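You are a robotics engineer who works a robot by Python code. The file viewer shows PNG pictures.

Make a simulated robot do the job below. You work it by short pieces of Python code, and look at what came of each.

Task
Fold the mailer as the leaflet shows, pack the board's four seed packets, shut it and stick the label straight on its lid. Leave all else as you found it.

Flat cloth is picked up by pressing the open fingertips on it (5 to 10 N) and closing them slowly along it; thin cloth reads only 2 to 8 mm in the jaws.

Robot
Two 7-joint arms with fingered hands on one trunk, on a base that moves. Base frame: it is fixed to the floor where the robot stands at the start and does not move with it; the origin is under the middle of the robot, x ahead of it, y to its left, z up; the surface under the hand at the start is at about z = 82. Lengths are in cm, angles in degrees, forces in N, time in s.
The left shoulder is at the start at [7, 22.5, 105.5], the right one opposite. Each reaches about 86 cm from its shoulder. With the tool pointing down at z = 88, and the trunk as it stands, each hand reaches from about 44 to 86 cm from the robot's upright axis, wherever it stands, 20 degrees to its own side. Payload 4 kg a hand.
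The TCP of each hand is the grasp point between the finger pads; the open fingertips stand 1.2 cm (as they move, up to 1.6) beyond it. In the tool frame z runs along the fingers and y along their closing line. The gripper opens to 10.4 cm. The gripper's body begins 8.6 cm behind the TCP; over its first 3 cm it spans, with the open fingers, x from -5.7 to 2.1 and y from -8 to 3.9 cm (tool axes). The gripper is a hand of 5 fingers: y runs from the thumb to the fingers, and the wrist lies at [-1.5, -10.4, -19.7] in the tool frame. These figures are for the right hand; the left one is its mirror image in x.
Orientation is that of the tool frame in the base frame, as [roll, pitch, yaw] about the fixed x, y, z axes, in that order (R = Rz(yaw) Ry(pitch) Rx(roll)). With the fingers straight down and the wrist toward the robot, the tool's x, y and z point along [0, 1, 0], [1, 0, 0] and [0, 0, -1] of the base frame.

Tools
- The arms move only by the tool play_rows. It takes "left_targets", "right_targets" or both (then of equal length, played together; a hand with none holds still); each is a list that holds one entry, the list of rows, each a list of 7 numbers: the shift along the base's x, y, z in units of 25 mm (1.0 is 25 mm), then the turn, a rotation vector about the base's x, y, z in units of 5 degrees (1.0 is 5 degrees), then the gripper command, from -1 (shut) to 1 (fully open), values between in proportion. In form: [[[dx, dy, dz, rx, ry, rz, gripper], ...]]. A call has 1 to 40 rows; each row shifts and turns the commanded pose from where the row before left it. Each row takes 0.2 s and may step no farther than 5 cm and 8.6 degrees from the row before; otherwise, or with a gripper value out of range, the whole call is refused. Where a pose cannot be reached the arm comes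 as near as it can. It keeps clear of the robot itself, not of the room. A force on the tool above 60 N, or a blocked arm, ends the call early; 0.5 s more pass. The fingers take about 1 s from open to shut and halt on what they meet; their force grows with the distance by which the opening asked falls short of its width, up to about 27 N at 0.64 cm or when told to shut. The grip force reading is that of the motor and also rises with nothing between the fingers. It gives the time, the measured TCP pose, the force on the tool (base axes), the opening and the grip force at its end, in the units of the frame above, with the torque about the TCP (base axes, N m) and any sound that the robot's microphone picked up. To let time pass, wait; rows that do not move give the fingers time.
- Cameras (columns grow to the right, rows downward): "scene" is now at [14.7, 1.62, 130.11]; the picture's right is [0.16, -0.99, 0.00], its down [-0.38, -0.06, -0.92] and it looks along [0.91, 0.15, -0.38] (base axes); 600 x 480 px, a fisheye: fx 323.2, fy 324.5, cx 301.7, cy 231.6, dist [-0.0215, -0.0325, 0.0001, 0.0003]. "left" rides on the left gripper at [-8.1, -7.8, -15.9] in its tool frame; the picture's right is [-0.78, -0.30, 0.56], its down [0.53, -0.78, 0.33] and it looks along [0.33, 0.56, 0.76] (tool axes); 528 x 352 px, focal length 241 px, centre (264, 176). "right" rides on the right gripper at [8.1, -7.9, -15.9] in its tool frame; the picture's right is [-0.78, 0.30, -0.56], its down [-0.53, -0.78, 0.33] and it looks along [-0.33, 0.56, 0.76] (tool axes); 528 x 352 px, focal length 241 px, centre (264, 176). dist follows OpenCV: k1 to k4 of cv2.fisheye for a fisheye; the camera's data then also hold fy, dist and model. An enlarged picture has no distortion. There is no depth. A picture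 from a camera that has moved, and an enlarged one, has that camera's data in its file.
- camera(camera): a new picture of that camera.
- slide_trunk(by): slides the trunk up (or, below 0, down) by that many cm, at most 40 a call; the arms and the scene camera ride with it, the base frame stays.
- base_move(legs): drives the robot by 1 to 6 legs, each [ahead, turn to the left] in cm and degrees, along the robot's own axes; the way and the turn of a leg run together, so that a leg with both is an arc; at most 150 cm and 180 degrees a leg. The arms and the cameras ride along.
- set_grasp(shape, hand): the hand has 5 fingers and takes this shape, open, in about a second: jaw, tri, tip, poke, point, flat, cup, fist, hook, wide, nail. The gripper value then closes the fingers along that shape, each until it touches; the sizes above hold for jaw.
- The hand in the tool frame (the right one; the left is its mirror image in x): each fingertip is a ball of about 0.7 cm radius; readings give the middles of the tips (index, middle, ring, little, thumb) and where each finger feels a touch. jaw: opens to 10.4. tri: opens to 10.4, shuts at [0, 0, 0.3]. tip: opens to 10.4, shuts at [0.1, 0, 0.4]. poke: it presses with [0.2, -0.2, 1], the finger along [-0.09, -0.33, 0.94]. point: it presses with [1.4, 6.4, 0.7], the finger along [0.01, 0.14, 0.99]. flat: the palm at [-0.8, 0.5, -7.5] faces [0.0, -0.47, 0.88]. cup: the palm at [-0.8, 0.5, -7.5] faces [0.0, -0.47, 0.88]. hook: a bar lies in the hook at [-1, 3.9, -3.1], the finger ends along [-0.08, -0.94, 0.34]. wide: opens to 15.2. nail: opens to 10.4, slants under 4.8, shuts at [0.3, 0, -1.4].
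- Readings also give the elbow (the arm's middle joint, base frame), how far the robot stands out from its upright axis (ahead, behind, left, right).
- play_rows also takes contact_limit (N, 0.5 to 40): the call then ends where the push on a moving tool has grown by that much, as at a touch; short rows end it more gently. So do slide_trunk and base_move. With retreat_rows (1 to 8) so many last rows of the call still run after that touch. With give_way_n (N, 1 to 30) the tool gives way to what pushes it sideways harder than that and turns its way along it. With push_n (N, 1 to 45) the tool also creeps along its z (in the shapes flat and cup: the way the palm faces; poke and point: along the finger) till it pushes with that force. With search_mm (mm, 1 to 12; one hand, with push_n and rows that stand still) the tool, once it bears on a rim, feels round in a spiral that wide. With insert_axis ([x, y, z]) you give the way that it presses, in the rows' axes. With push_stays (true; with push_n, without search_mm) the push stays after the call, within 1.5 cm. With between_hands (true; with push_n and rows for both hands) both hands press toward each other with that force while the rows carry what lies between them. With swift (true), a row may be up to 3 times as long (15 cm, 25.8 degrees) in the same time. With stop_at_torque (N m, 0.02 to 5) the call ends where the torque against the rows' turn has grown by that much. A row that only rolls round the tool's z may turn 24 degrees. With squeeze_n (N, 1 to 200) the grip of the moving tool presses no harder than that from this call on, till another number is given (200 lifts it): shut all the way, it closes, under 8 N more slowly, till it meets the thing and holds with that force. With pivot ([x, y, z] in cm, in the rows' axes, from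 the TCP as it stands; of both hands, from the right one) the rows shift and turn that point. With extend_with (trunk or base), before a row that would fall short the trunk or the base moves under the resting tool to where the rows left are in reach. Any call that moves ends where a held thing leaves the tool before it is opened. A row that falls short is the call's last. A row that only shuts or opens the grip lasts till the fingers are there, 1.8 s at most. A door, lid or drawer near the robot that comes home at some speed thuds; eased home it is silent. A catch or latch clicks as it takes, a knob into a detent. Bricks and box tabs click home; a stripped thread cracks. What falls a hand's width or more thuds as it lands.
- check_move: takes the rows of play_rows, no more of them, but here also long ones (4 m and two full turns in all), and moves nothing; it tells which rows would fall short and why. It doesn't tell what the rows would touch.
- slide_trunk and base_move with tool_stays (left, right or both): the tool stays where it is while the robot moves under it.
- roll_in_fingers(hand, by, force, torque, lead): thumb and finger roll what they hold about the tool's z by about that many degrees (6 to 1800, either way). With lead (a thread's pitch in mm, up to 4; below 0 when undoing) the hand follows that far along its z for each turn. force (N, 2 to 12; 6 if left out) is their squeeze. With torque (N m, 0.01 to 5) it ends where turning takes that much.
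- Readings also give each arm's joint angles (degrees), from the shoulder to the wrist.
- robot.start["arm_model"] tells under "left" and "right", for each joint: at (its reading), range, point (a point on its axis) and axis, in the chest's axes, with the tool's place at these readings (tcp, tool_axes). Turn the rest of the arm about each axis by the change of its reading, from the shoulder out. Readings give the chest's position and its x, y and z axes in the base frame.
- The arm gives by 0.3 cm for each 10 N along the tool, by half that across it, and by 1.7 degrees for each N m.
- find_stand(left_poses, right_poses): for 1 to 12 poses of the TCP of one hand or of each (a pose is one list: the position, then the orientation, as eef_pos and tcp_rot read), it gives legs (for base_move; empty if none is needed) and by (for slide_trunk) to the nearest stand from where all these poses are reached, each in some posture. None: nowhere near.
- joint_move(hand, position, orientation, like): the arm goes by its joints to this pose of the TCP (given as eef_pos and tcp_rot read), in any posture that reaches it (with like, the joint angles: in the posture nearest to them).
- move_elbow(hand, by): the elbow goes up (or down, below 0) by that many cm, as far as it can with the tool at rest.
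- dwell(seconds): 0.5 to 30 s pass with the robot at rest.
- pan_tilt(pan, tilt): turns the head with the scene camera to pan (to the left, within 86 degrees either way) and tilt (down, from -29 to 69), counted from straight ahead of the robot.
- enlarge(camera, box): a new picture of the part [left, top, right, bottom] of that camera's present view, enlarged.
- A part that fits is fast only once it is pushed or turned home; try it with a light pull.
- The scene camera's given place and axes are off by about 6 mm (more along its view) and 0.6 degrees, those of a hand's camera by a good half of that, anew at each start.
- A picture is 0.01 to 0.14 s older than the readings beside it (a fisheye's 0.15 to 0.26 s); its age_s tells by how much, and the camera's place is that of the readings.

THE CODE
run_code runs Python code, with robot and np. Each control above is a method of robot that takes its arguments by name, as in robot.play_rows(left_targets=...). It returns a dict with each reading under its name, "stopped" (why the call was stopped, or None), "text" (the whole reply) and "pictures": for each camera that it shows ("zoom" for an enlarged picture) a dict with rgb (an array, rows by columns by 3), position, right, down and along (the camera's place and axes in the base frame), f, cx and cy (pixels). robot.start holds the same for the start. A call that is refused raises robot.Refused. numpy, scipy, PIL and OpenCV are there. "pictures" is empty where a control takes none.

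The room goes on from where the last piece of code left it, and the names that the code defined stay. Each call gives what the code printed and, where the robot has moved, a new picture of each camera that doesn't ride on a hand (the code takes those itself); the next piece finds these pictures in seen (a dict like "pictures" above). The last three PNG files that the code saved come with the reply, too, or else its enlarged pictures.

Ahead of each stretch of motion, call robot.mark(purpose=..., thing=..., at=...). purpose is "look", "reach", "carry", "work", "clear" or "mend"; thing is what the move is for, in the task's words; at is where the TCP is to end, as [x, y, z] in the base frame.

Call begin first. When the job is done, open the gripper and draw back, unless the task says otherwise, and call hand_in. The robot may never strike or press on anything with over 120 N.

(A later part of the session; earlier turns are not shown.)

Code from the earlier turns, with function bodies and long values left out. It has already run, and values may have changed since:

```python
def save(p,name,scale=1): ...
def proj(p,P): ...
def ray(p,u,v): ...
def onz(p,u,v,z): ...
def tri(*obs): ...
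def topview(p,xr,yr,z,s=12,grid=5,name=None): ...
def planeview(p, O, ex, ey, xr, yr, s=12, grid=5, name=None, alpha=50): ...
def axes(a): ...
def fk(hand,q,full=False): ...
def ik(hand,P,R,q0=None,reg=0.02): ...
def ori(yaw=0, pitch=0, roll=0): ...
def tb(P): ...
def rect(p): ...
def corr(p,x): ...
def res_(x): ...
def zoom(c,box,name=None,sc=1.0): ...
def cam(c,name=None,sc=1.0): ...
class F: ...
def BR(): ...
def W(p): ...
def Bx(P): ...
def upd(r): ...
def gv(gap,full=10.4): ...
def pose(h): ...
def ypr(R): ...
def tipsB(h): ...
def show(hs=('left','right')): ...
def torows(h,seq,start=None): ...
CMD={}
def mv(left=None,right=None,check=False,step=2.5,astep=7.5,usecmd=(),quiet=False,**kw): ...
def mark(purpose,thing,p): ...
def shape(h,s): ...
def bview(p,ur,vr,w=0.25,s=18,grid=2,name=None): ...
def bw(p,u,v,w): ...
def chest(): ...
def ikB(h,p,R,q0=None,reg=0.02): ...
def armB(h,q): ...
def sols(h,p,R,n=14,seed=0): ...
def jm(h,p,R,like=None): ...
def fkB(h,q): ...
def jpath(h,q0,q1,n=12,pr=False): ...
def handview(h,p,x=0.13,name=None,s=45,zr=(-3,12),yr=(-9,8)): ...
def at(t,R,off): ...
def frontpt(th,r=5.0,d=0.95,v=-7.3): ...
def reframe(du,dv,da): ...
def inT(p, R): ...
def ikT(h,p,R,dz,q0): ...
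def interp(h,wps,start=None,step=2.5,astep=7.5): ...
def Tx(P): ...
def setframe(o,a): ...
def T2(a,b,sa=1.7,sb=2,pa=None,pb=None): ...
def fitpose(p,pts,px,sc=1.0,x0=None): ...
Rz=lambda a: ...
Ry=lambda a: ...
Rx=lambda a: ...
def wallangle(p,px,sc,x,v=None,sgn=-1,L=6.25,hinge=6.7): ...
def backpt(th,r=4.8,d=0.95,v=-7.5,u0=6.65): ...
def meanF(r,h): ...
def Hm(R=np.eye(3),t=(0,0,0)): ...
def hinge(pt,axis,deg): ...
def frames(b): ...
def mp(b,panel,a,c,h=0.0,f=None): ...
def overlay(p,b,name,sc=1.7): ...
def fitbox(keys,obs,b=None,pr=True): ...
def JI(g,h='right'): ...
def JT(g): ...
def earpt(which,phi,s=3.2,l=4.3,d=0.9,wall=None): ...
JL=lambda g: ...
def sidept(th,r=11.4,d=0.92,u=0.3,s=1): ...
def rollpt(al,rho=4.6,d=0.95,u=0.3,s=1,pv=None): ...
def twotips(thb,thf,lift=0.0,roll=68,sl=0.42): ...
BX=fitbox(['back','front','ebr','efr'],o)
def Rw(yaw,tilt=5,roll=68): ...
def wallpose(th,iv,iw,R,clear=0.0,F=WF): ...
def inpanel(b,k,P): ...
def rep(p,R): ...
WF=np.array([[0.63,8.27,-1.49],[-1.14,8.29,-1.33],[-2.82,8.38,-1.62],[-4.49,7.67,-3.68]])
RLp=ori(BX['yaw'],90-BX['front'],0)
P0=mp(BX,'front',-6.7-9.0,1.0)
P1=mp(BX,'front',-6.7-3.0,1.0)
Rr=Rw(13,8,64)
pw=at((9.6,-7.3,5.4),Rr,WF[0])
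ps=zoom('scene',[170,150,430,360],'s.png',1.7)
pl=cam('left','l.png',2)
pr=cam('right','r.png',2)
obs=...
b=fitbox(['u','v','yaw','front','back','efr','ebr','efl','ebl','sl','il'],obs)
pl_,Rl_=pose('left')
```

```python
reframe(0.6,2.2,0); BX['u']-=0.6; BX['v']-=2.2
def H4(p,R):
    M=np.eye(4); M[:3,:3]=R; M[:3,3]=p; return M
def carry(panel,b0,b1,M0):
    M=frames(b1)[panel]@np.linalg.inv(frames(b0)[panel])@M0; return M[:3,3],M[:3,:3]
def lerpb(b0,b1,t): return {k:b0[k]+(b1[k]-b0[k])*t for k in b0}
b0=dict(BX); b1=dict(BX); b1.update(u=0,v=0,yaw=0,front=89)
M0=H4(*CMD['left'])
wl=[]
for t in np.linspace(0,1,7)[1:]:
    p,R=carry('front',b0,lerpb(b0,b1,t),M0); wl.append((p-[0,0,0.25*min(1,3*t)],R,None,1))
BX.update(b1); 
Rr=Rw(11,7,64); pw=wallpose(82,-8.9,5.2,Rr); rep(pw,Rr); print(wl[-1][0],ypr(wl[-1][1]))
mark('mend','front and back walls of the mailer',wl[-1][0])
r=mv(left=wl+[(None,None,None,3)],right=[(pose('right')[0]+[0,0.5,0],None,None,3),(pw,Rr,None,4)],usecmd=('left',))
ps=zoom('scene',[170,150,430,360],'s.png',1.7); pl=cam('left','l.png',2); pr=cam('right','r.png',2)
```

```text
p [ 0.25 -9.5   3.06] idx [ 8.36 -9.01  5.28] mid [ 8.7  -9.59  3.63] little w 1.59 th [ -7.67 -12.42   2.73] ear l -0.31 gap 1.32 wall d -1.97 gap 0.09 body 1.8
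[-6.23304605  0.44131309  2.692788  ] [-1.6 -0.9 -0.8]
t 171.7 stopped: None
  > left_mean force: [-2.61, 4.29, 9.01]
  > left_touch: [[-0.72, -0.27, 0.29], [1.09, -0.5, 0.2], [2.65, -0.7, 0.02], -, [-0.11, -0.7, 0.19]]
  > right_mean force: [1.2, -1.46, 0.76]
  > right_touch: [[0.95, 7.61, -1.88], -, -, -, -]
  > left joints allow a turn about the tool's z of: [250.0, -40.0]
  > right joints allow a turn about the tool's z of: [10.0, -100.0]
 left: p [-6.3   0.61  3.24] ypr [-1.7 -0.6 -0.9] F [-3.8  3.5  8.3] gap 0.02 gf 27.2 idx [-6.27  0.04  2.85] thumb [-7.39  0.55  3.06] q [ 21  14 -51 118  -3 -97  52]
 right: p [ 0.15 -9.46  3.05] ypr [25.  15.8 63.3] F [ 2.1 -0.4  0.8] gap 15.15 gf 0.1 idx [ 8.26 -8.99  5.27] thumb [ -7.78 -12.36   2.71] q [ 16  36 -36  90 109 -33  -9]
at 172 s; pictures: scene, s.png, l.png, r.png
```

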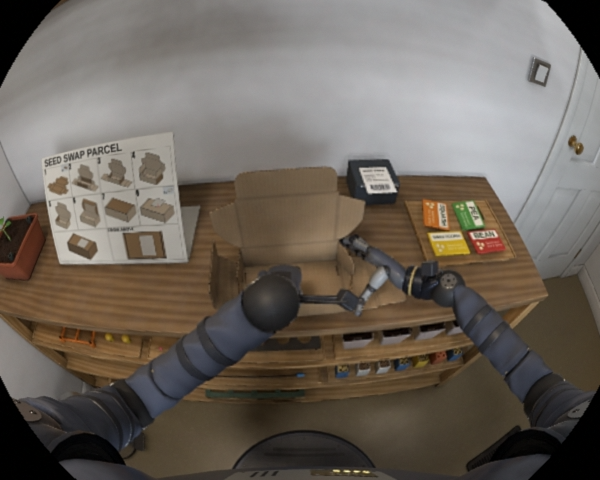

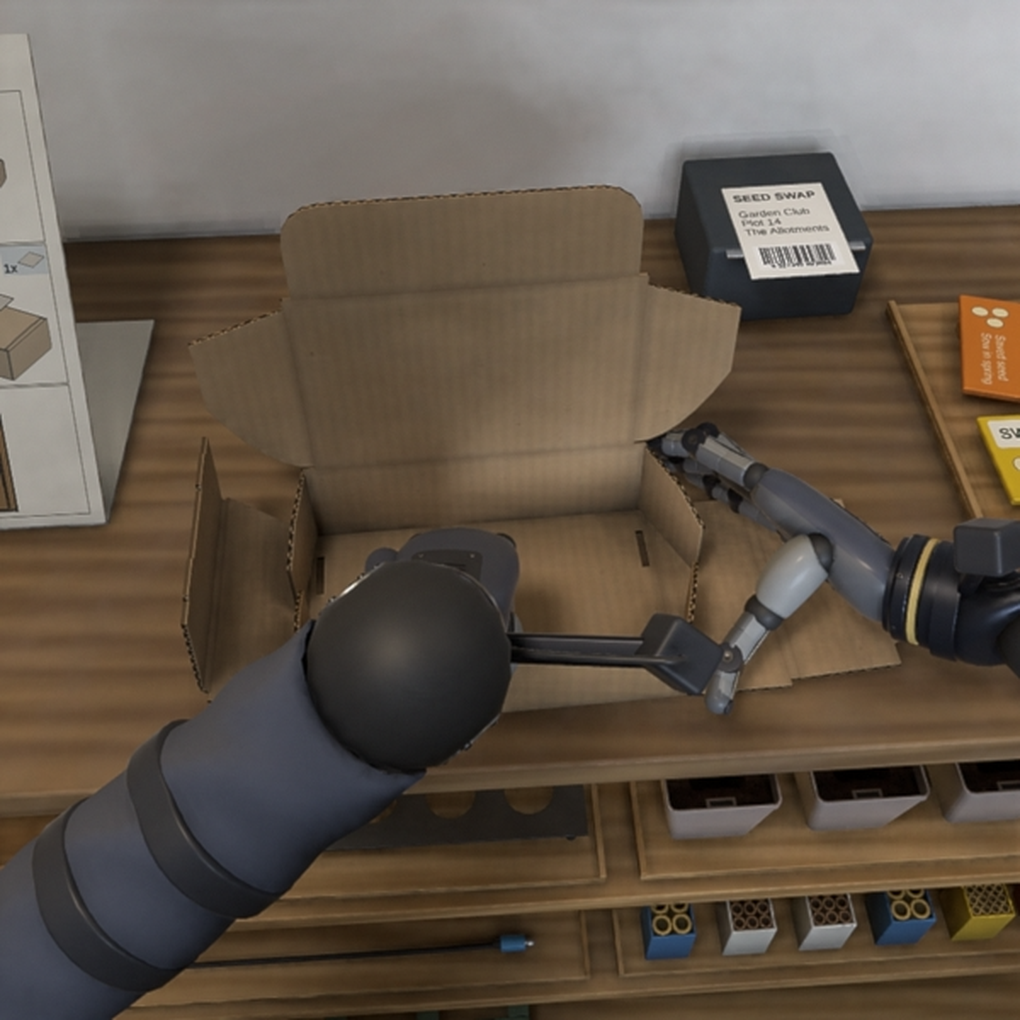

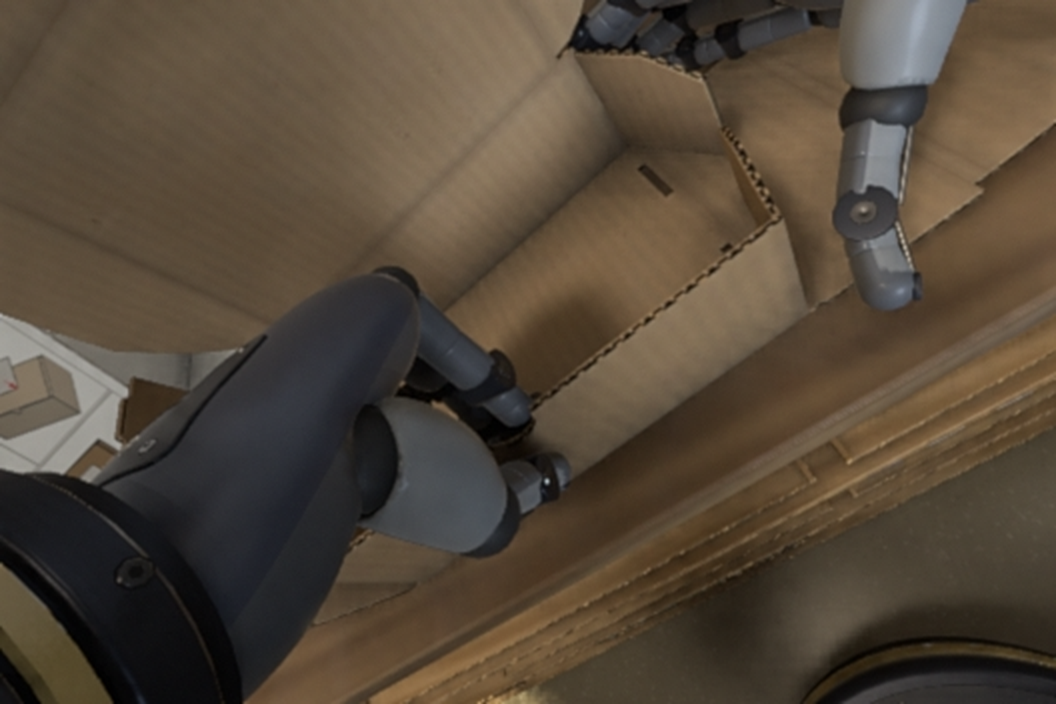

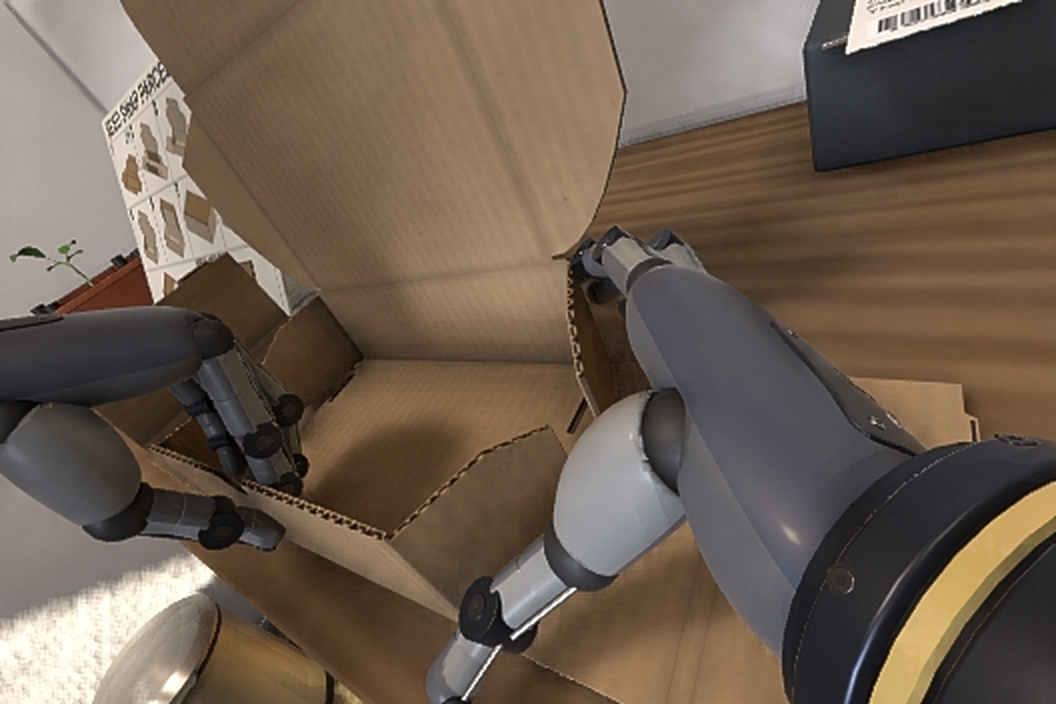

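```python
obs=[(pr,2,'efr',(-11.3,-16.6),(550,427)),(pr,2,'efr',(-12.6,-14.2),(484,452)),(pr,2,'front',(-13.0,-10.45),(390,537)),(pr,2,'front',(-13.0,10.45),(147,447)),(pr,2,'floor',(6.55,10.3,0.14),(364,358)),(pr,2,'floor',(3.5,10.2,0.14),(341,386)),(pr,2,'floor',(3.5,-10.2,0.14),(578,416)),(pr,2,'back',(13.0,-10.45),(570,260)),
(pr,2,'il',(6.05,23.85),(226,253)),
(pl,2,'front',(-13.0,-10.45),(779,217)),(pl,2,'floor',(3.5,-10.2,0.14),(656,180)),(pl,2,'floor',(6.55,-10.3,0.14),(628,146)),(pl,2,'efr',(-11.3,-16.6),(725,128)),(pl,2,'floor',(-6.8,-10.6,-0.14),(809,311)),(pl,2,'back',(13.0,-10.45),(574,50)),(pl,2,'ebr',(11.3,-16.6),(703,77)),
(ps,1.7,'back',(13.0,-10.45),(646,444)),(ps,1.7,'back',(13.0,10.45),(304,472)),(ps,1.7,'ebr',(11.3,-16.6),(702,526)),
(ps,1.7,'floor',(3.5,-10.2,0.14),(642,549)),(ps,1.7,'floor',(3.5,10.2,0.14),(320,576)),(ps,1.7,'ir',(-6.05,-23.85),(900,664)),(ps,1.7,'dr',(23.35,-15),(741,306)),(ps,1.7,'dl',(23.35,15),(188,346)),(ps,1.7,'il',(-6.4,17.7),(203,685)),(ps,1.7,'il',(-6.05,23.85),(182,626)),(ps,1.7,'il',(6.05,23.85),(204,438))]
b=fitbox(['u','v','yaw','front','back','efr','ebr','sl','il'],obs); BX.update(b)
print([np.round(inpanel(BX,'back',t),2) for t in tipsB('right')[:3]], np.round(inpanel(BX,'front',tipsB('right')[4]),2))
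print([np.round(inpanel(BX,'front',t),2) for t in tipsB('left')])
```

```text
{'u': -0.48, 'v': 0.54, 'yaw': 4.59, 'front': 92.98, 'back': 86.85, 'efr': 72.25, 'ebr': 65.16, 'sl': 44.58, 'il': 49.77} res cm [0.04 0.07 0.15 0.12 0.16 0.25 0.36 0.07 0.12 0.07 0.13 0.2  0.12 0.22
 0.3  0.05 0.1  0.2  0.18 0.16 0.07 0.19 0.1  0.07 0.42 0.09 0.07]
[array([ 11.89, -10.2 ,  -0.97]), array([ 10.26, -10.8 ,  -1.35]), array([  8.92, -11.76,  -1.79])] [ -9.18 -12.28  -1.74]
[array([-9.45, -0.03,  0.75]), array([-9.59,  1.66,  0.87]), array([-9.8 ,  3.33,  1.  ]), array([-11.08,   4.71,   1.29]), array([-9.61,  0.56, -0.34])]
at 172 s; pictures: none, as the robot has not moved
```

```python
reframe(BX['u'],BX['v'],BX['yaw']); BX.update(u=0,v=0,yaw=0,front=91)
Rr=Rw(0,6,64); pw=wallpose(86,-9.0,5.15,Rr); rep(pw,Rr); rep(*pose('right'))
mark('mend','front and back walls of the mailer',pw)
r=mv(right=[(pw,Rr,1.0,4),(None,None,None,1)])
pl=cam('left','l.png',2)
```

```text
p [ 0.11 -8.06  3.15] idx [ 8.21 -9.12  5.23] mid [ 8.4  -9.75  3.58] little w 1.54 th [-8.22 -9.42  2.96] ear l -1.81 gap -1.35 wall d 1.03 gap 0.73 body 1.9
p [ -0.18 -10.02   3.05] idx [  7.95 -10.2    5.27] mid [  8.24 -10.8    3.62] little w 1.57 th [ -8.31 -12.28   2.71] ear l -1.02 gap 1.40 wall d -1.83 gap 0.82 body 1.8
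t 173.2 stopped: None
  > left_touch: [[-0.71, -0.33, 0.36], [1.08, -0.51, 0.26], [2.73, -0.68, -0.02], -, [-0.05, -0.74, 0.18]]
  > right_touch: [[0.81, 7.43, -2.47], -, -, -, [-0.12, -6.21, -2.18]]
  > right joints allow a turn about the tool's z of: [0.0, 0.0]
 right: p [-0.07 -8.64  3.23] ypr [12.6 13.5 63.4] F [  1.7 -11.1  -0.1] gap 15.21 gf 0.0 idx [ 7.92 -9.6   5.23] thumb [ -8.4  -10.31   2.84] q [ 17  38 -41  94 101 -22   4]
at 173 s; pictures: scene, l.png
```

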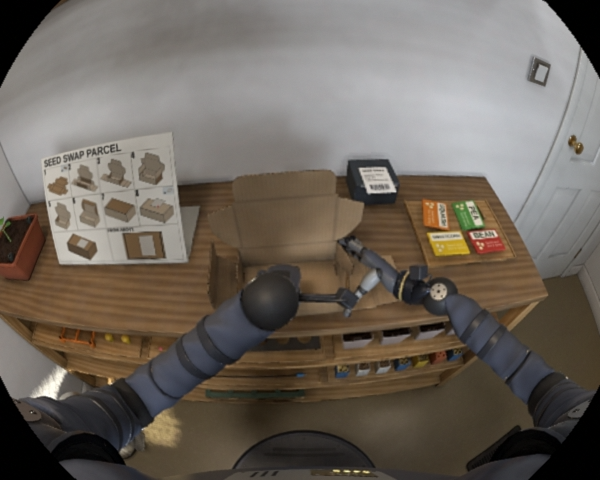

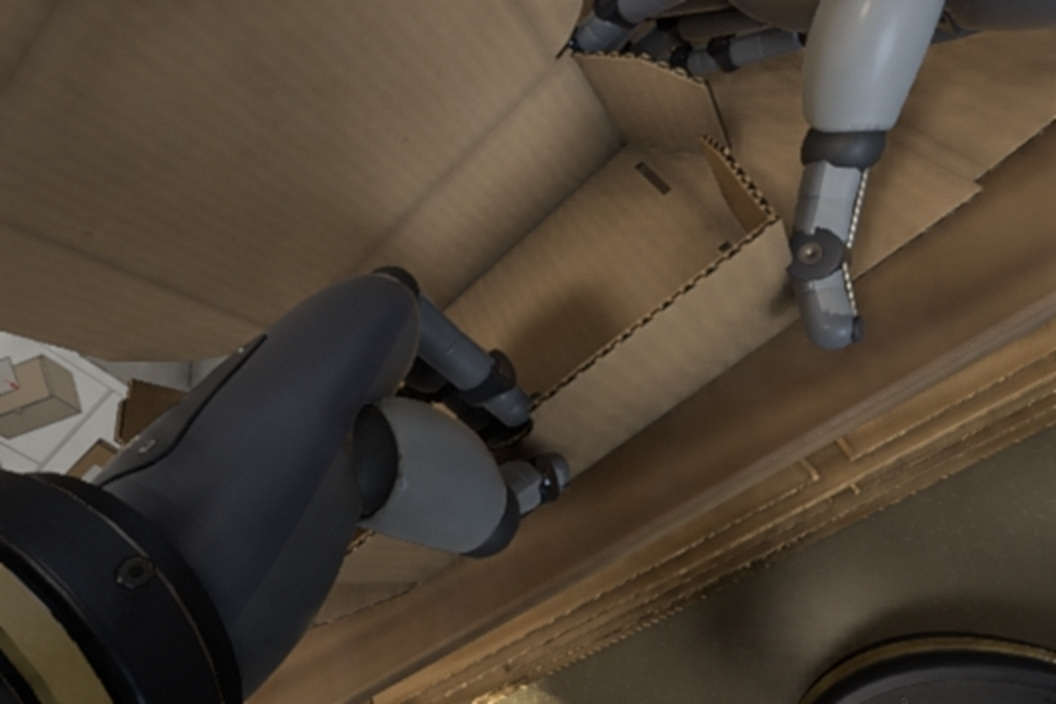

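```python
RZ=Rw(0,0,80)
w1=[((0.7,-11.1,3.5),None,None,2),((3.6,-11.2,5.0),Rw(0,3,72),None,2),((5.3,-10.8,8.0),RZ,None,2)]
mv(right=w1+[((1.75,-9.3,7.6),RZ,None),((1.75,-9.3,6.1),RZ,None)],check=True)
```

```text
9 rows: every row is in reach
right fingertips at the last pose, as now bent (base frame): [[63.5, 12.4, 88.7], [63.6, 12.0, 87.1], [63.5, 11.5, 85.4], [62.1, 9.5, 84.1], [47.5, 16.8, 88.0]]
at 173 s; pictures: scene
```

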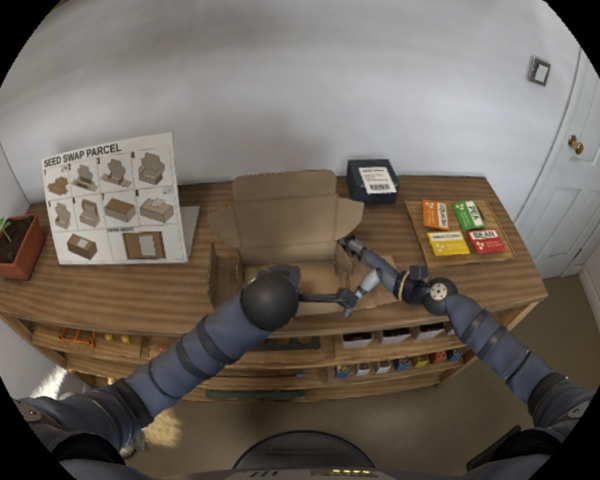

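```python
mark('mend','front ear and back wall of the mailer',(1.9,-9.3,7.5))
mv(right=w1,quiet=True)
shape('right','jaw')
r=mv(right=[(None,None,None,1),((4.2,-9.4,7.9),RZ,1.0,2),((1.9,-9.3,7.5),RZ,1.0,4),(None,None,None,2)],usecmd=('right',))
ps=zoom('scene',[170,150,430,360],'s.png',1.7); pl=cam('left','l.png',2); pr=cam('right','r.png',2)
print(np.round(tipsB('right'),2))
```

```text
t 178.8 stopped: None
  > left_mean force: [-1.55, 2.87, 8.36]
  > left_touch: [[-0.63, -0.39, 0.31], [1.07, -0.56, 0.12], [2.73, -0.75, 0.01], -, [0.0, -0.67, 0.19]]
  > right_mean force: [2.3, -1.42, 0.81]
  > right_touch: [[0.87, 3.34, -4.34], -, -, -, -]
  > right joints allow a turn about the tool's z of: [170.0, -90.0]
 right: p [ 2.09 -8.84  7.44] ypr [-1.5 -0.9 80.1] F [ 4.3 -0.6  1.8] gap 10.33 gf 0.1 idx [ 7.95 -8.48  7.93] thumb [-3.85 -8.62  7.39] q [ 16  33 -34  89 116 -31   1]
[[  7.95  -8.48   7.93]
 [  7.95  -8.7    6.25]
 [  8.08  -9.36   4.73]
 [  7.8  -11.45   3.49]
 [ -3.85  -8.62   7.39]]
at 179 s; pictures: scene, s.png, l.png, r.png
```

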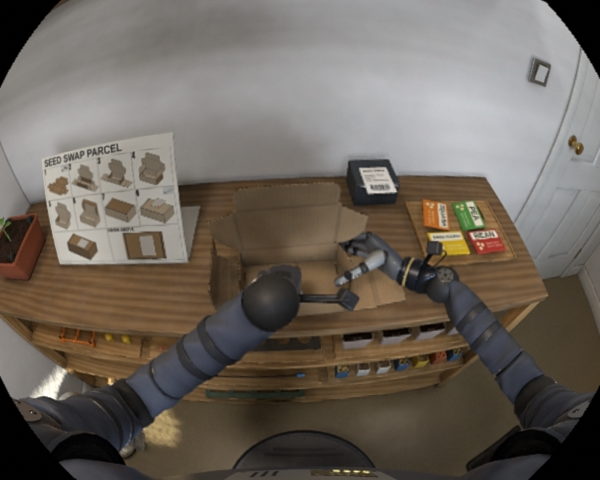

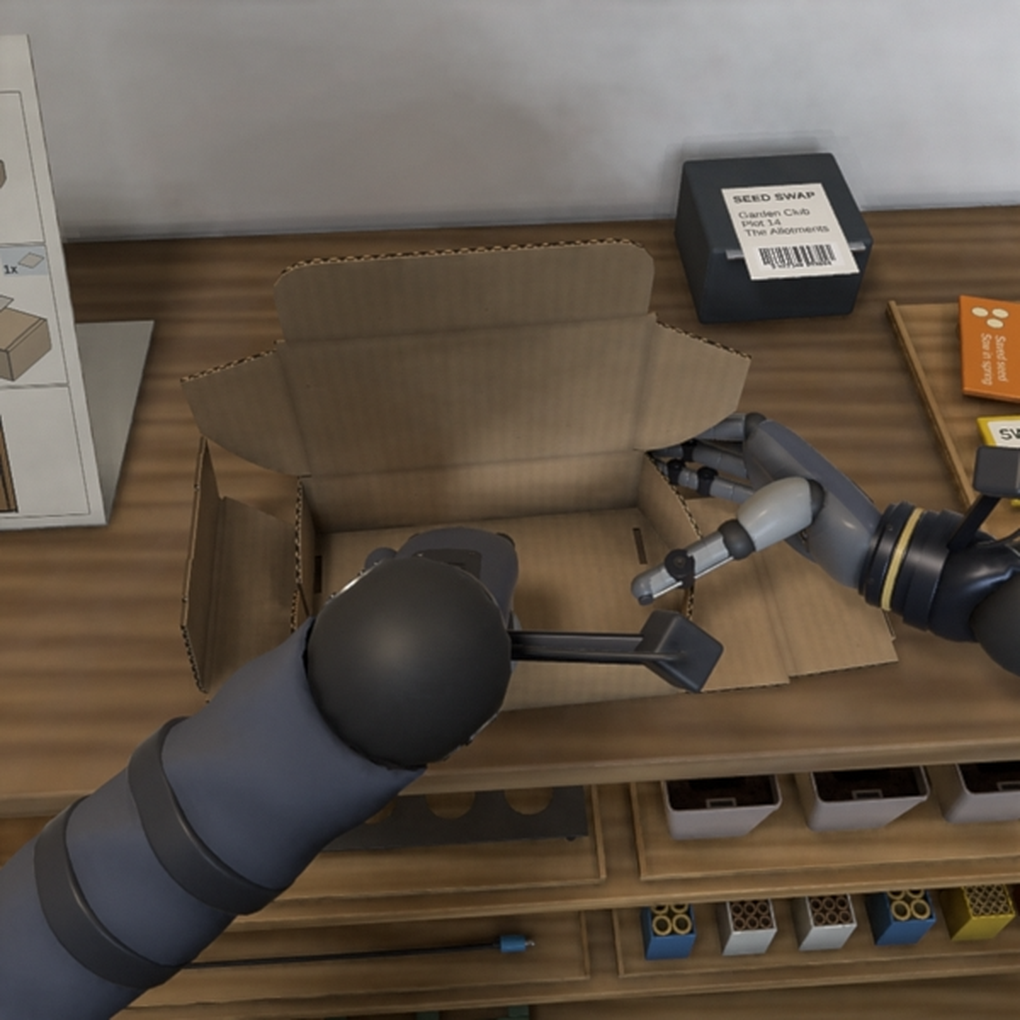

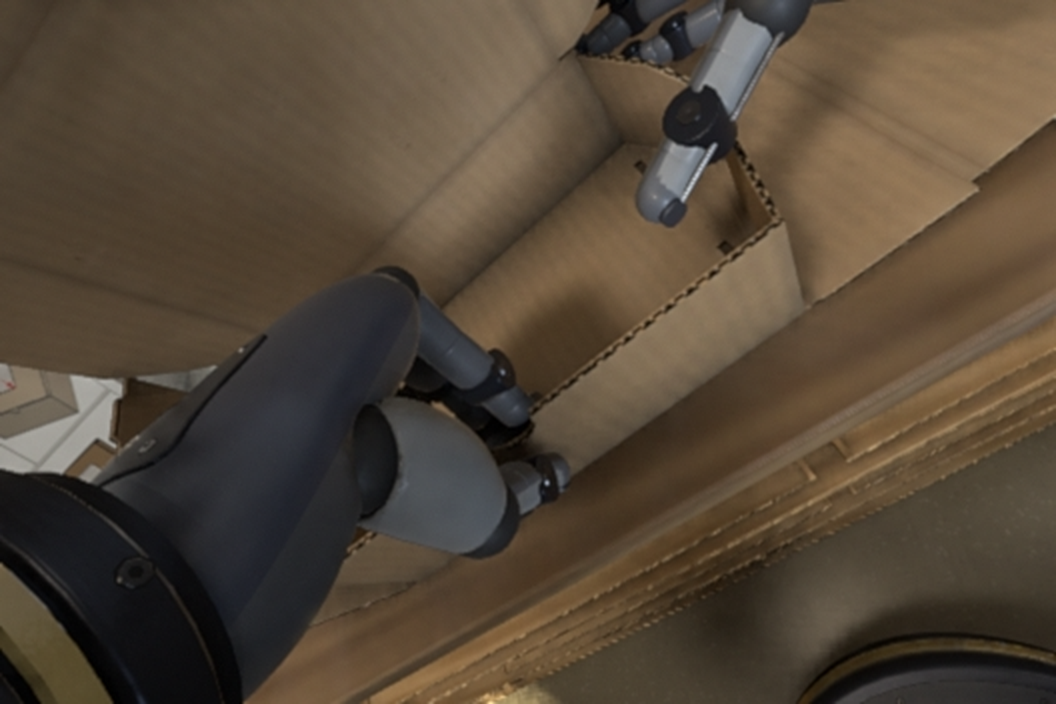

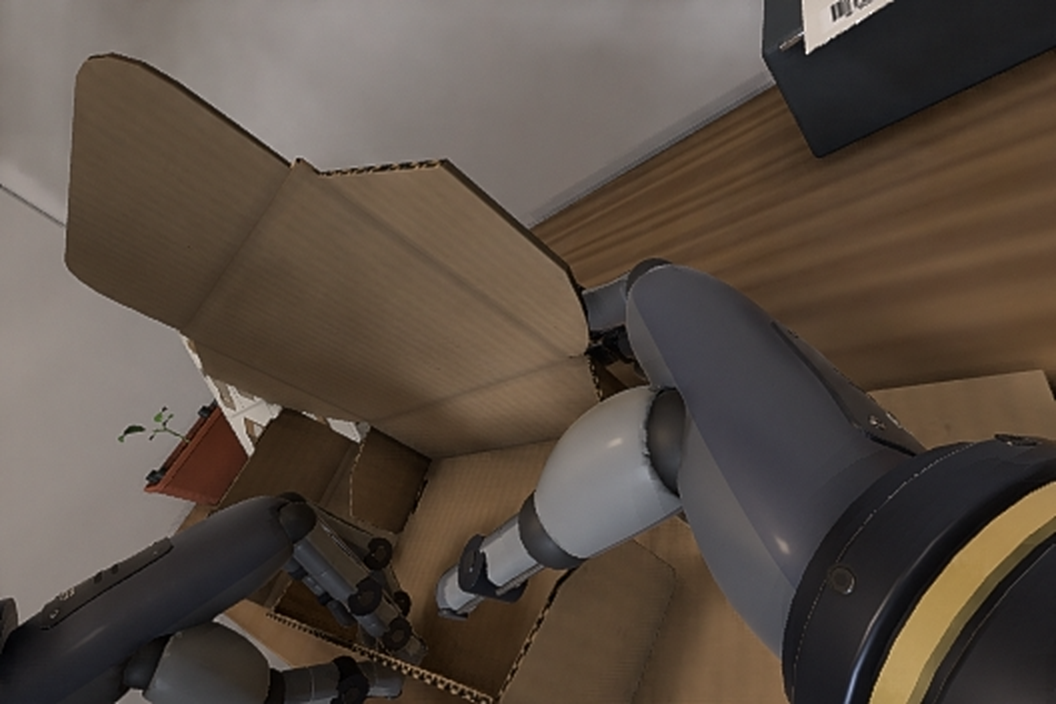

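```python
obs=[(pr,2,'front',(-13.0,-10.45),(497,706)),(pr,2,'front',(-13.0,10.45),(268,614)),(pr,2,'floor',(6.55,10.3,0.14),(432,458)),(pr,2,'dr',(23.35,-15),(444,161)),(pr,2,'lid',(25.65,-9.6),(298,160)),(pr,2,'lid',(25.65,9.6),(180,330)),(pr,2,'back',(13.0,10.45),(372,426)),(pr,2,'efr',(-12.6,-14.2),(563,576)),
(pl,2,'front',(-13.0,-10.45),(779,220)),(pl,2,'floor',(6.55,-10.3,0.14),(623,142)),(pl,2,'floor',(-6.8,-10.6,-0.14),(806,307)),(pl,2,'back',(13.0,-10.45),(578,53)),
(ps,1.7,'back',(13.0,-10.45),(647,452)),(ps,1.7,'back',(13.0,10.45),(299,482)),
(ps,1.7,'floor',(3.5,-10.2,0.14),(640,546)),(ps,1.7,'floor',(3.5,10.2,0.14),(318,574)),(ps,1.7,'ir',(-6.05,-23.85),(897,661)),(ps,1.7,'dr',(23.35,-15),(751,357)),(ps,1.7,'dl',(23.35,15),(181,381)),(ps,1.7,'il',(-6.4,17.7),(203,685)),(ps,1.7,'il',(-6.05,23.85),(182,626)),(ps,1.7,'il',(6.05,23.85),(204,438)),(ps,1.7,'lid',(25.65,-9.6),(656,314)),(ps,1.7,'lid',(25.65,9.6),(277,341))]
b=fitbox(['u','v','yaw','front','back','lid','dr','efr','sl','il'],obs); BX.update(b)
pp,R=pose('right')
for n,a,b_ in (('tTip',(645,587),(662,199)),('tIP',(681,570),(697,121)),('tMCP',(733,537),(770,3))):
    P,e=tri((ps,*(np.array(a)/1.7)),(pl,*(np.array(b_)/2))); print(n,np.round((Bx(P)-pp)@R,2),np.round(Bx(P),2),np.round(e,2))
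print('touch',pp+R@[0.87,3.34,-4.34])
```

```text
{'u': 0.25, 'v': 0.1, 'yaw': 0.27, 'front': 91.53, 'back': 95.93, 'lid': -1.06, 'dr': 16.32, 'efr': 73.18, 'sl': 46.16, 'il': 47.87} res cm [0.26 0.22 0.4  0.17 0.65 0.68 0.46 0.18 0.21 0.09 0.17 0.16 0.05 0.13
 0.11 0.06 0.15 0.04 0.18 0.25 0.28 0.25 0.11 0.15]
tTip [-0.66 -5.46  0.4 ] [-3.36 -8.5   6.73] [0.02 0.02]
tIP [ 0.96 -5.79 -1.63] [ -3.71 -10.22   8.68] [0.03 0.03]
tMCP [ 0.31 -4.   -4.93] [ -1.95 -13.6    8.61] [0.15 0.15]
touch [  5.39684161 -12.99936137   9.03410554]
at 179 s; pictures: none, as the robot has not moved
```

```python
RZ=Rw(4,-9,80); JIo=np.array([0.6,5.9,0.3]); JTo=np.array([0,-6,0.2])
pz=at((8.3,-9.45,5.75),RZ,JIo); print(pz, pz+RZ@JTo, pz+RZ@[-4.3,5.7,-1.9])
mark('mend','front ear and back wall of the mailer',pz)
r=mv(right=[(pz+[0.25,0,0.35],RZ,1.0,3),(pz+[0,0,0.1],RZ,1.0,1)])
dn=[0,0,-1]
r=mv(right=[(None,None,None,5)],push_n=8,insert_axis=dn,usecmd=('right',))
ps=zoom('scene',[170,150,430,360],'s.png',1.7); pl=cam('left','l.png',2); pr=cam('right','r.png',2)
print(np.round(tipsB('right'),2))
```

```text
[  2.43063077 -10.26103337   6.14080655] [ -3.50022254 -10.47831652   7.04511128] [  7.62000214 -12.52237152   1.39246215]
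t 180.3 stopped: None
  > left_touch: [[-0.61, -0.31, 0.32], [1.12, -0.48, 0.07], [2.52, -0.72, -0.03], -, [0.05, -0.74, 0.18]]
  > right_touch: [[0.65, 5.03, -0.93], -, -, -, -]
  > right joints allow a turn about the tool's z of: [140.0, -80.0]
 right: p [  2.4  -10.17   6.15] ypr [-38.  -42.4  76.4] F [ 1.  -1.4  0.7] gap 10.19 gf 0.1 idx [ 8.35 -9.49  5.72] thumb [ -3.49 -10.38   7.03] q [ 22  35 -38  84 116 -38   9]
t 181.8 stopped: None
  > left_mean force: [-0.38, 2.33, 6.63]
  > left_touch: [[-0.66, -0.33, 0.34], [1.25, -0.56, 0.03], [2.64, -0.69, 0.06], -, [0.04, -0.7, 0.23]]
  > right_mean force: [0.94, -1.18, 3.3]
  > right_touch: [[0.69, 4.55, -0.86], -, -, [-4.88, 4.89, -3.08], [-0.43, -5.65, -0.9]]
  > right joints allow a turn about the tool's z of: [140.0, -70.0]
 right: p [  2.5  -10.18   5.28] ypr [-37.5 -41.8  76.4] F [ 1.3 -1.   5.8] gap 9.67 gf 0.0 idx [ 7.78 -9.38  4.99] thumb [ -3.43 -10.34   6.4 ] q [ 22  34 -37  82 117 -38   7]
[[  7.78  -9.38   4.99]
 [  8.08  -9.64   3.2 ]
 [  8.03 -10.31   1.68]
 [  7.74 -12.46   0.57]
 [ -3.43 -10.34   6.4 ]]
at 182 s; pictures: scene, s.png, l.png, r.png
```

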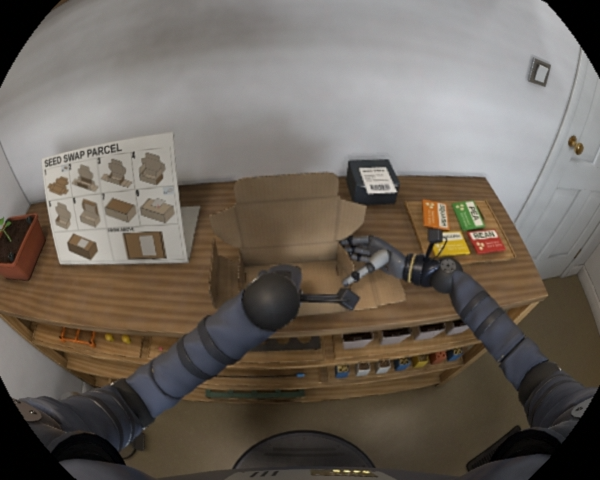

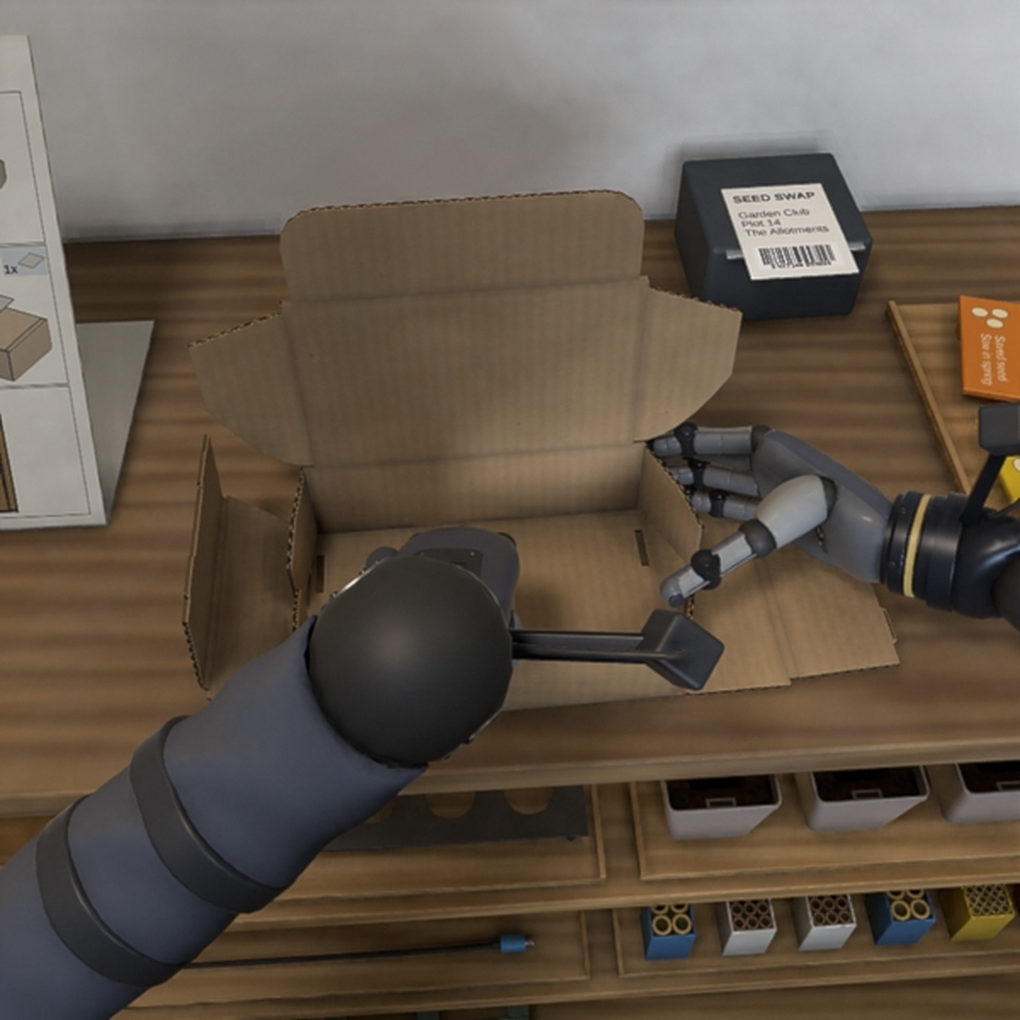

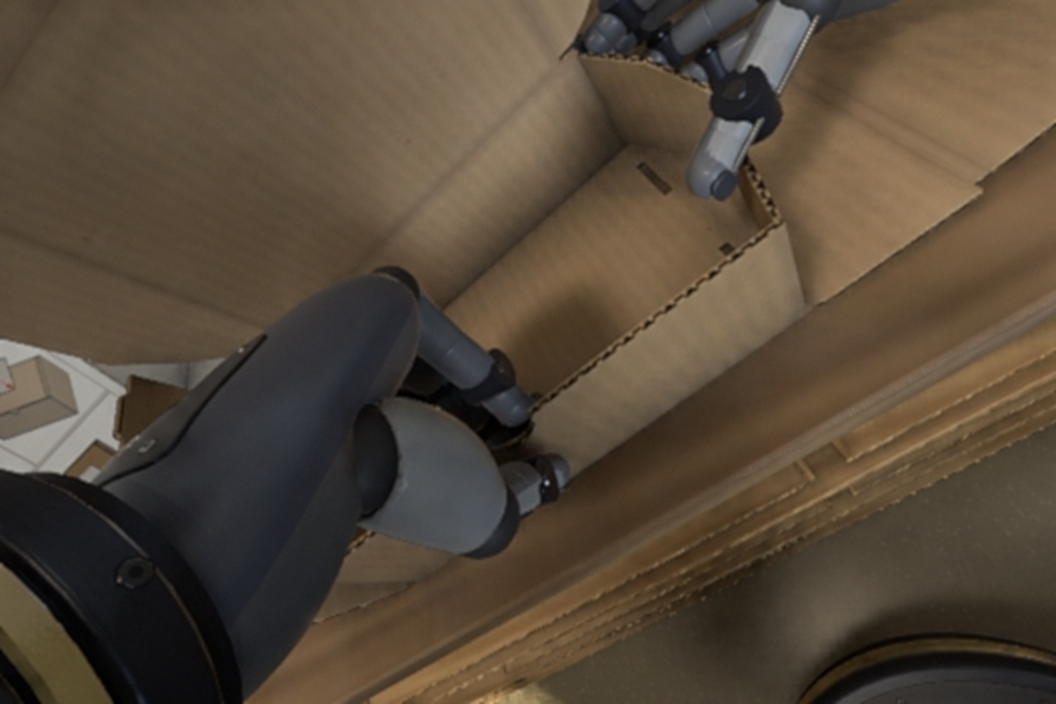

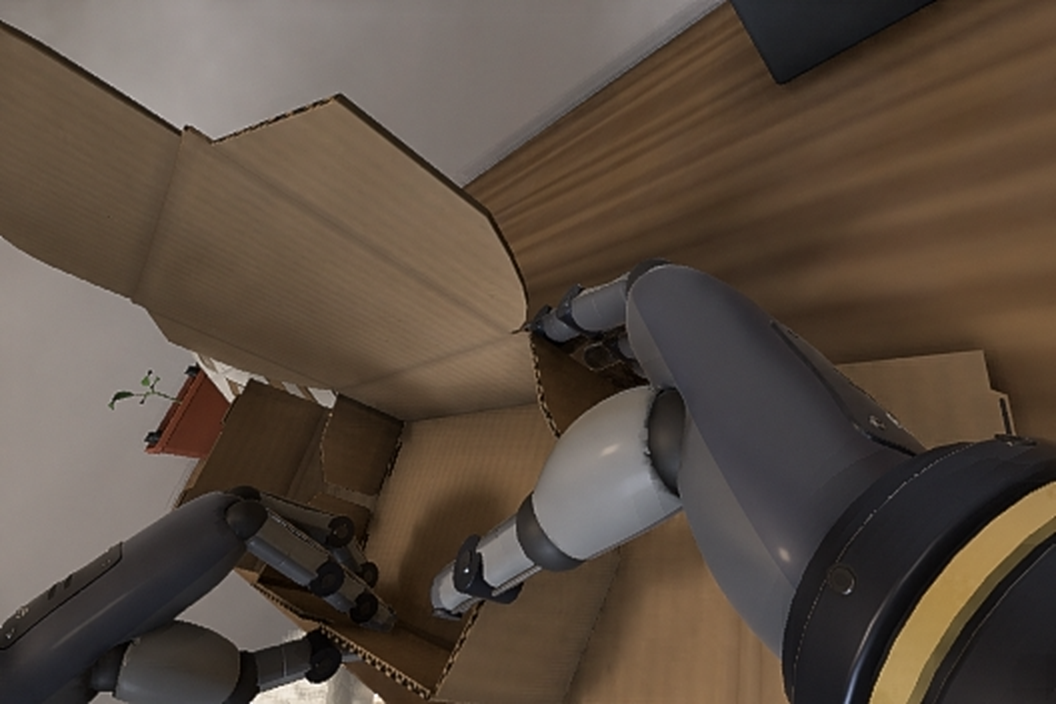

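```python
pL,RL0=pose('left')
def FI(g): return np.array([0,g/2+0.7,0.35])
def flappt(sl,tl,il,rho,d=0.84,u=0,s=1):
    b=dict(BX); n='l' if s>0 else 'r'; b['s'+n]=sl; b['t'+n]=tl; b['i'+n]=il
    return mp(b,'i'+n,u,s*(17.7+rho),-d)
yb=BX['yaw']
R0=ori(-90+yb,25,0); t0=flappt(46,0,48,5.2,d=2.0,u=-1.1); p0=at(t0,R0,FI(5)); print(t0,p0)
wl=[(pL+[-0.3,0.1,0.0],None,gv(4),2),(pL+[-0.3,0.5,4.5],None,gv(5),2),((-6.0,6,13),ori(-25,6,0),gv(5),4),((-3,15,15.5),ori(-65,17,0),None,5),(p0+[0,0.3,4.5],ori(-88,24,0),None,3),(p0,R0,None,2)]
mv(left=wl,check=True)
mark('reach','left side wall of the mailer',p0)
r=mv(left=wl+[(None,None,None,1)])
ps=zoom('scene',[170,150,430,360],'s.png',1.7); pl=cam('left','l.png',2); pr=cam('right','r.png',2)
show(['right'])
```

```text
[-0.92712687 17.32172791 10.43029063] [-0.94148154 20.36979542  9.39511992]
18 rows: every row is in reach
left fingertips at the last pose, as now bent (base frame): [[60.8, 44.7, 90.7], [62.5, 44.3, 90.9], [64.0, 44.1, 90.9], [65.5, 43.8, 92.2], [61.6, 45.7, 90.3]]
t 187.1 stopped: None
  > right_touch: [[0.49, 4.31, -0.07], -, -, [-4.67, 6.43, -1.86], [-0.54, -5.6, -0.96]]
  > left joints allow a turn about the tool's z of: [130.0, -210.0]
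 left: p [-0.92 20.32  9.  ] ypr [-89.5  25.1   0.1] F [ 0.3  0.8 -0.9] gap 4.97 gf 0.0 idx [-1.49 17.3  10.01] thumb [-0.98 23.15  7.36] q [ 20  49 -18  94 110 -75 -73]
t 187.1 stopped: None
  > right_touch: [[0.49, 4.31, -0.07], -, -, [-4.67, 6.43, -1.86], [-0.54, -5.6, -0.96]]
  > left joints allow a turn about the tool's z of: [130.0, -210.0]
 right: p [  2.44 -10.11   5.32] ypr [-37.9 -42.4  76.4] F [0.7 1.1 6.9] gap 10.12 gf 0.1 idx [ 7.46 -9.18  4.98] thumb [ -3.45 -10.24   6.23] q [ 22  34 -37  82 117 -38   7]
at 187 s; pictures: scene, s.png, l.png, r.png
```

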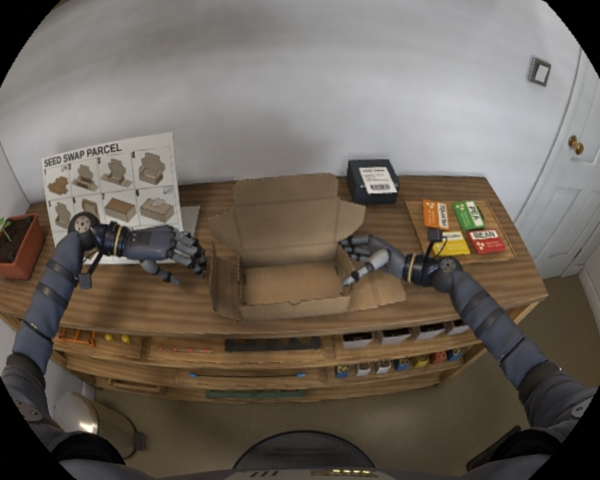

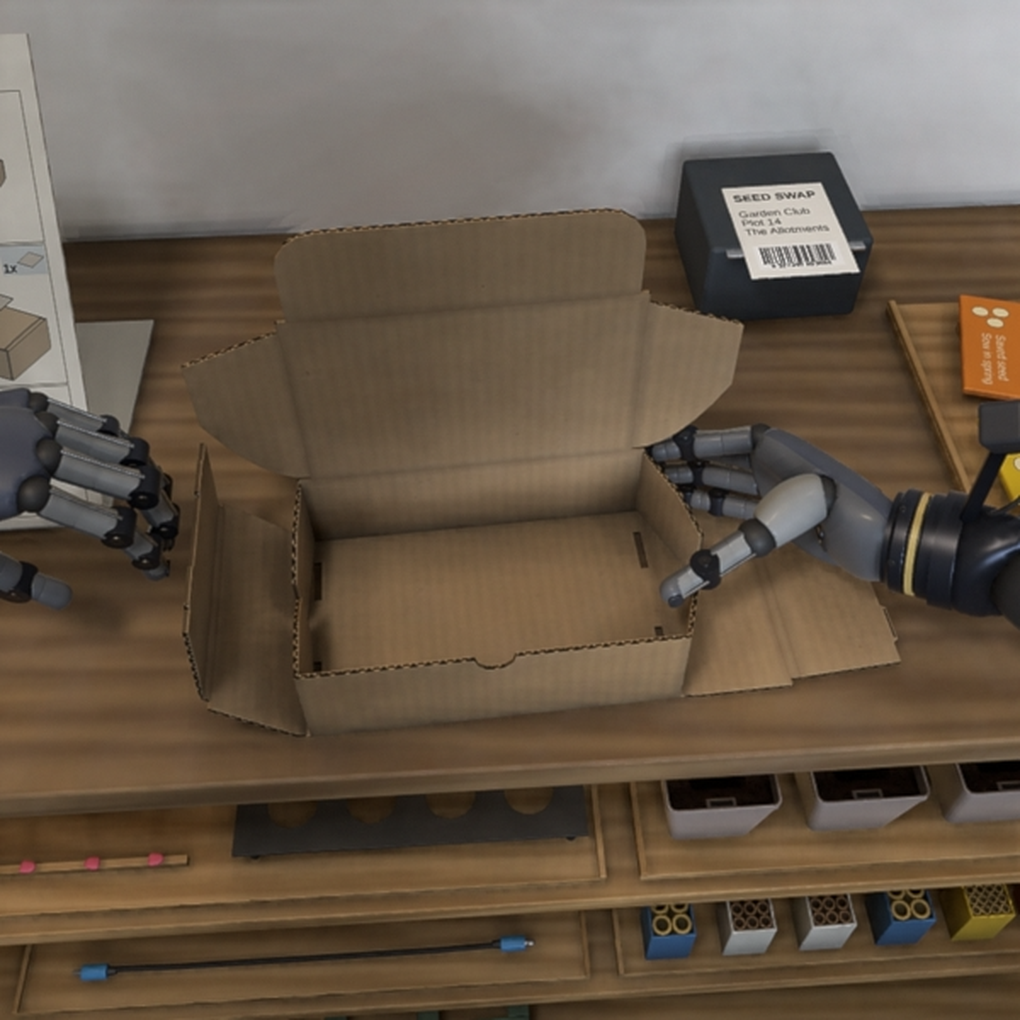

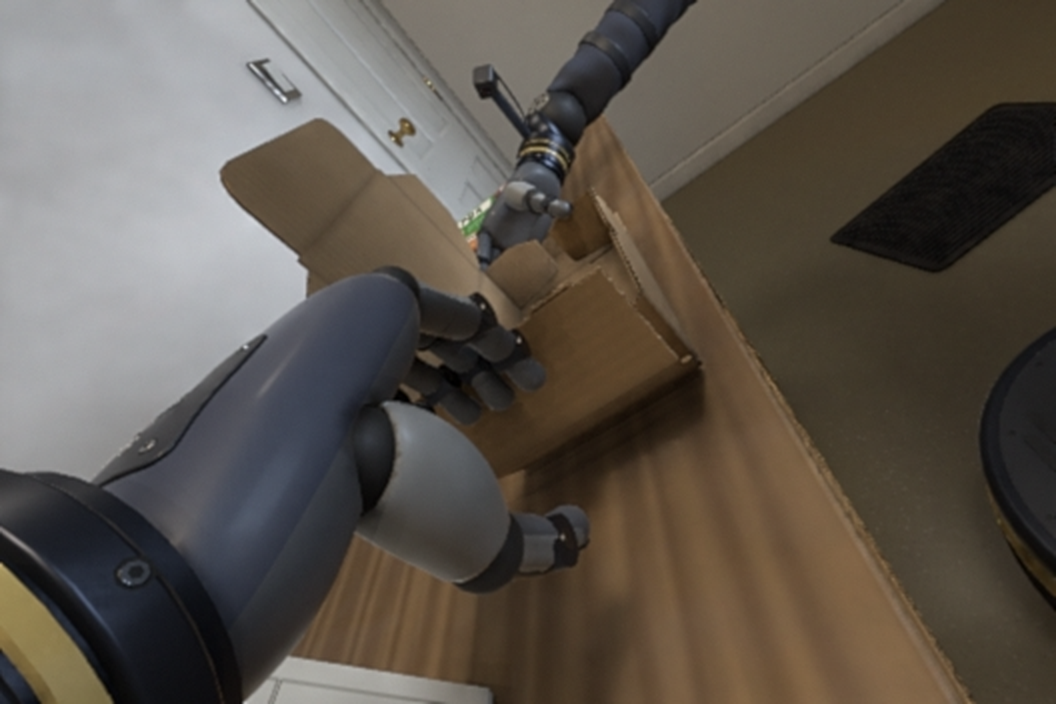

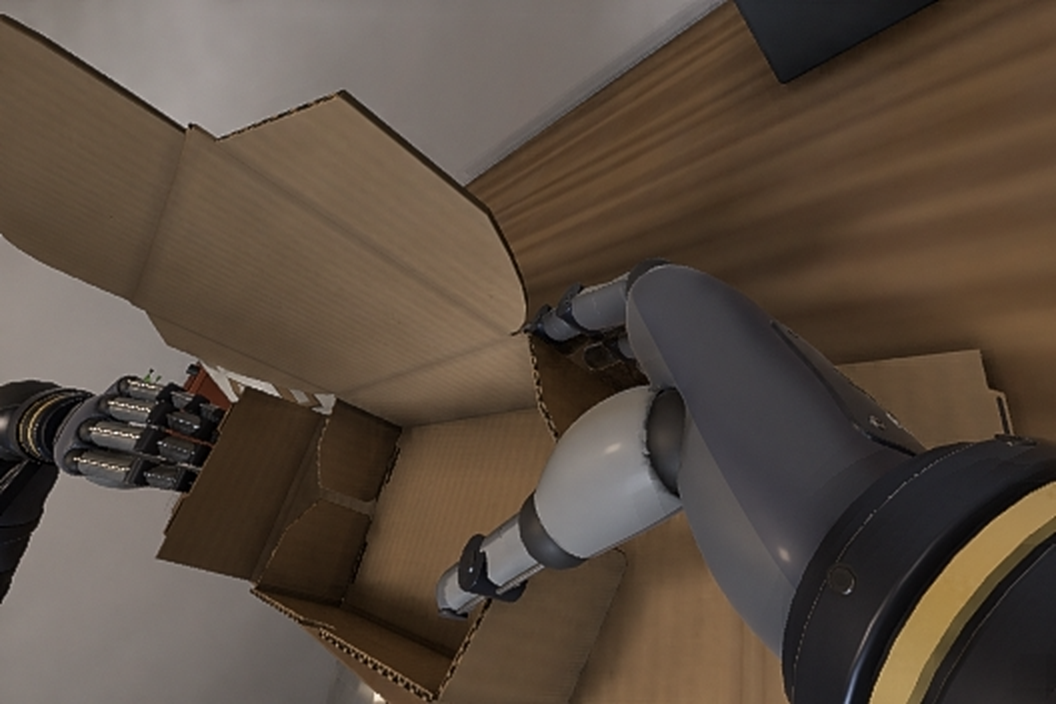

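```python
obs=[(pr,2,'front',(-13.0,-10.45),(436,697)),(pr,2,'front',(-13.0,10.45),(252,591)),(pr,2,'floor',(6.55,10.3,0.14),(402,427)),(pr,2,'floor',(-6.55,10.3,0.14),(343,601)),(pr,2,'dr',(23.35,-15),(342,91)),(pr,2,'lid',(25.65,-9.6),(190,125)),(pr,2,'back',(13.0,10.45),(335,398)),(pr,2,'il',(-6.05,23.85),(157,557)),(pr,2,'il',(6.05,23.85),(245,387)),(pr,2,'efl',(-11.3,16.6),(319,501)),(pr,2,'ebl',(11.3,16.6),(322,487)),
(pl,2,'il',(-6.05,23.85),(597,266)),(pl,2,'il',(-6.4,17.7),(680,358)),(pl,2,'front',(-13.0,-10.45),(592,191)),
(ps,1.7,'back',(13.0,-10.45),(645,449)),(ps,1.7,'back',(13.0,10.45),(299,481)),(ps,1.7,'front',(-13.0,-10.45),(691,636)),(ps,1.7,'front',(-13.0,10.45),(296,676)),(ps,1.7,'floor',(-6.8,10.6,-0.14),(307,736)),(ps,1.7,'floor',(-6.8,-10.6,-0.14),(682,697)),
(ps,1.7,'floor',(3.5,-10.2,0.14),(641,550)),(ps,1.7,'floor',(3.5,10.2,0.14),(318,581)),(ps,1.7,'ir',(-6.05,-23.85),(899,661)),(ps,1.7,'dr',(23.35,-15),(743,322)),(ps,1.7,'dl',(23.35,15),(182,367)),(ps,1.7,'il',(-6.4,17.7),(204,696)),(ps,1.7,'il',(-6.05,23.85),(183,637)),(ps,1.7,'il',(6.05,23.85),(203,444)),(ps,1.7,'lid',(25.65,-9.6),(648,292)),(ps,1.7,'lid',(25.65,9.6),(276,323))]
BX.update(dr=0,lid=0)
b=fitbox(['u','v','yaw','front','back','lid','dr','efl','ebl','sl','il'],obs); BX.update(b)
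```

```text
{'u': -0.08, 'v': 0.1, 'yaw': 0.96, 'front': 92.64, 'back': 91.48, 'lid': -1.91, 'dr': 3.73, 'efl': 88.96, 'ebl': 89.02, 'sl': 46.58, 'il': 47.82} res cm [0.12 0.28 0.28 0.81 0.12 0.58 0.17 0.42 0.16 0.04 0.13 0.17 0.17 0.67
 0.08 0.12 0.15 0.12 0.16 0.03 0.18 0.16 0.14 0.03 0.19 0.17 0.45 0.26
 0.09 0.16]
at 187 s; pictures: none, as the robot has not moved
```

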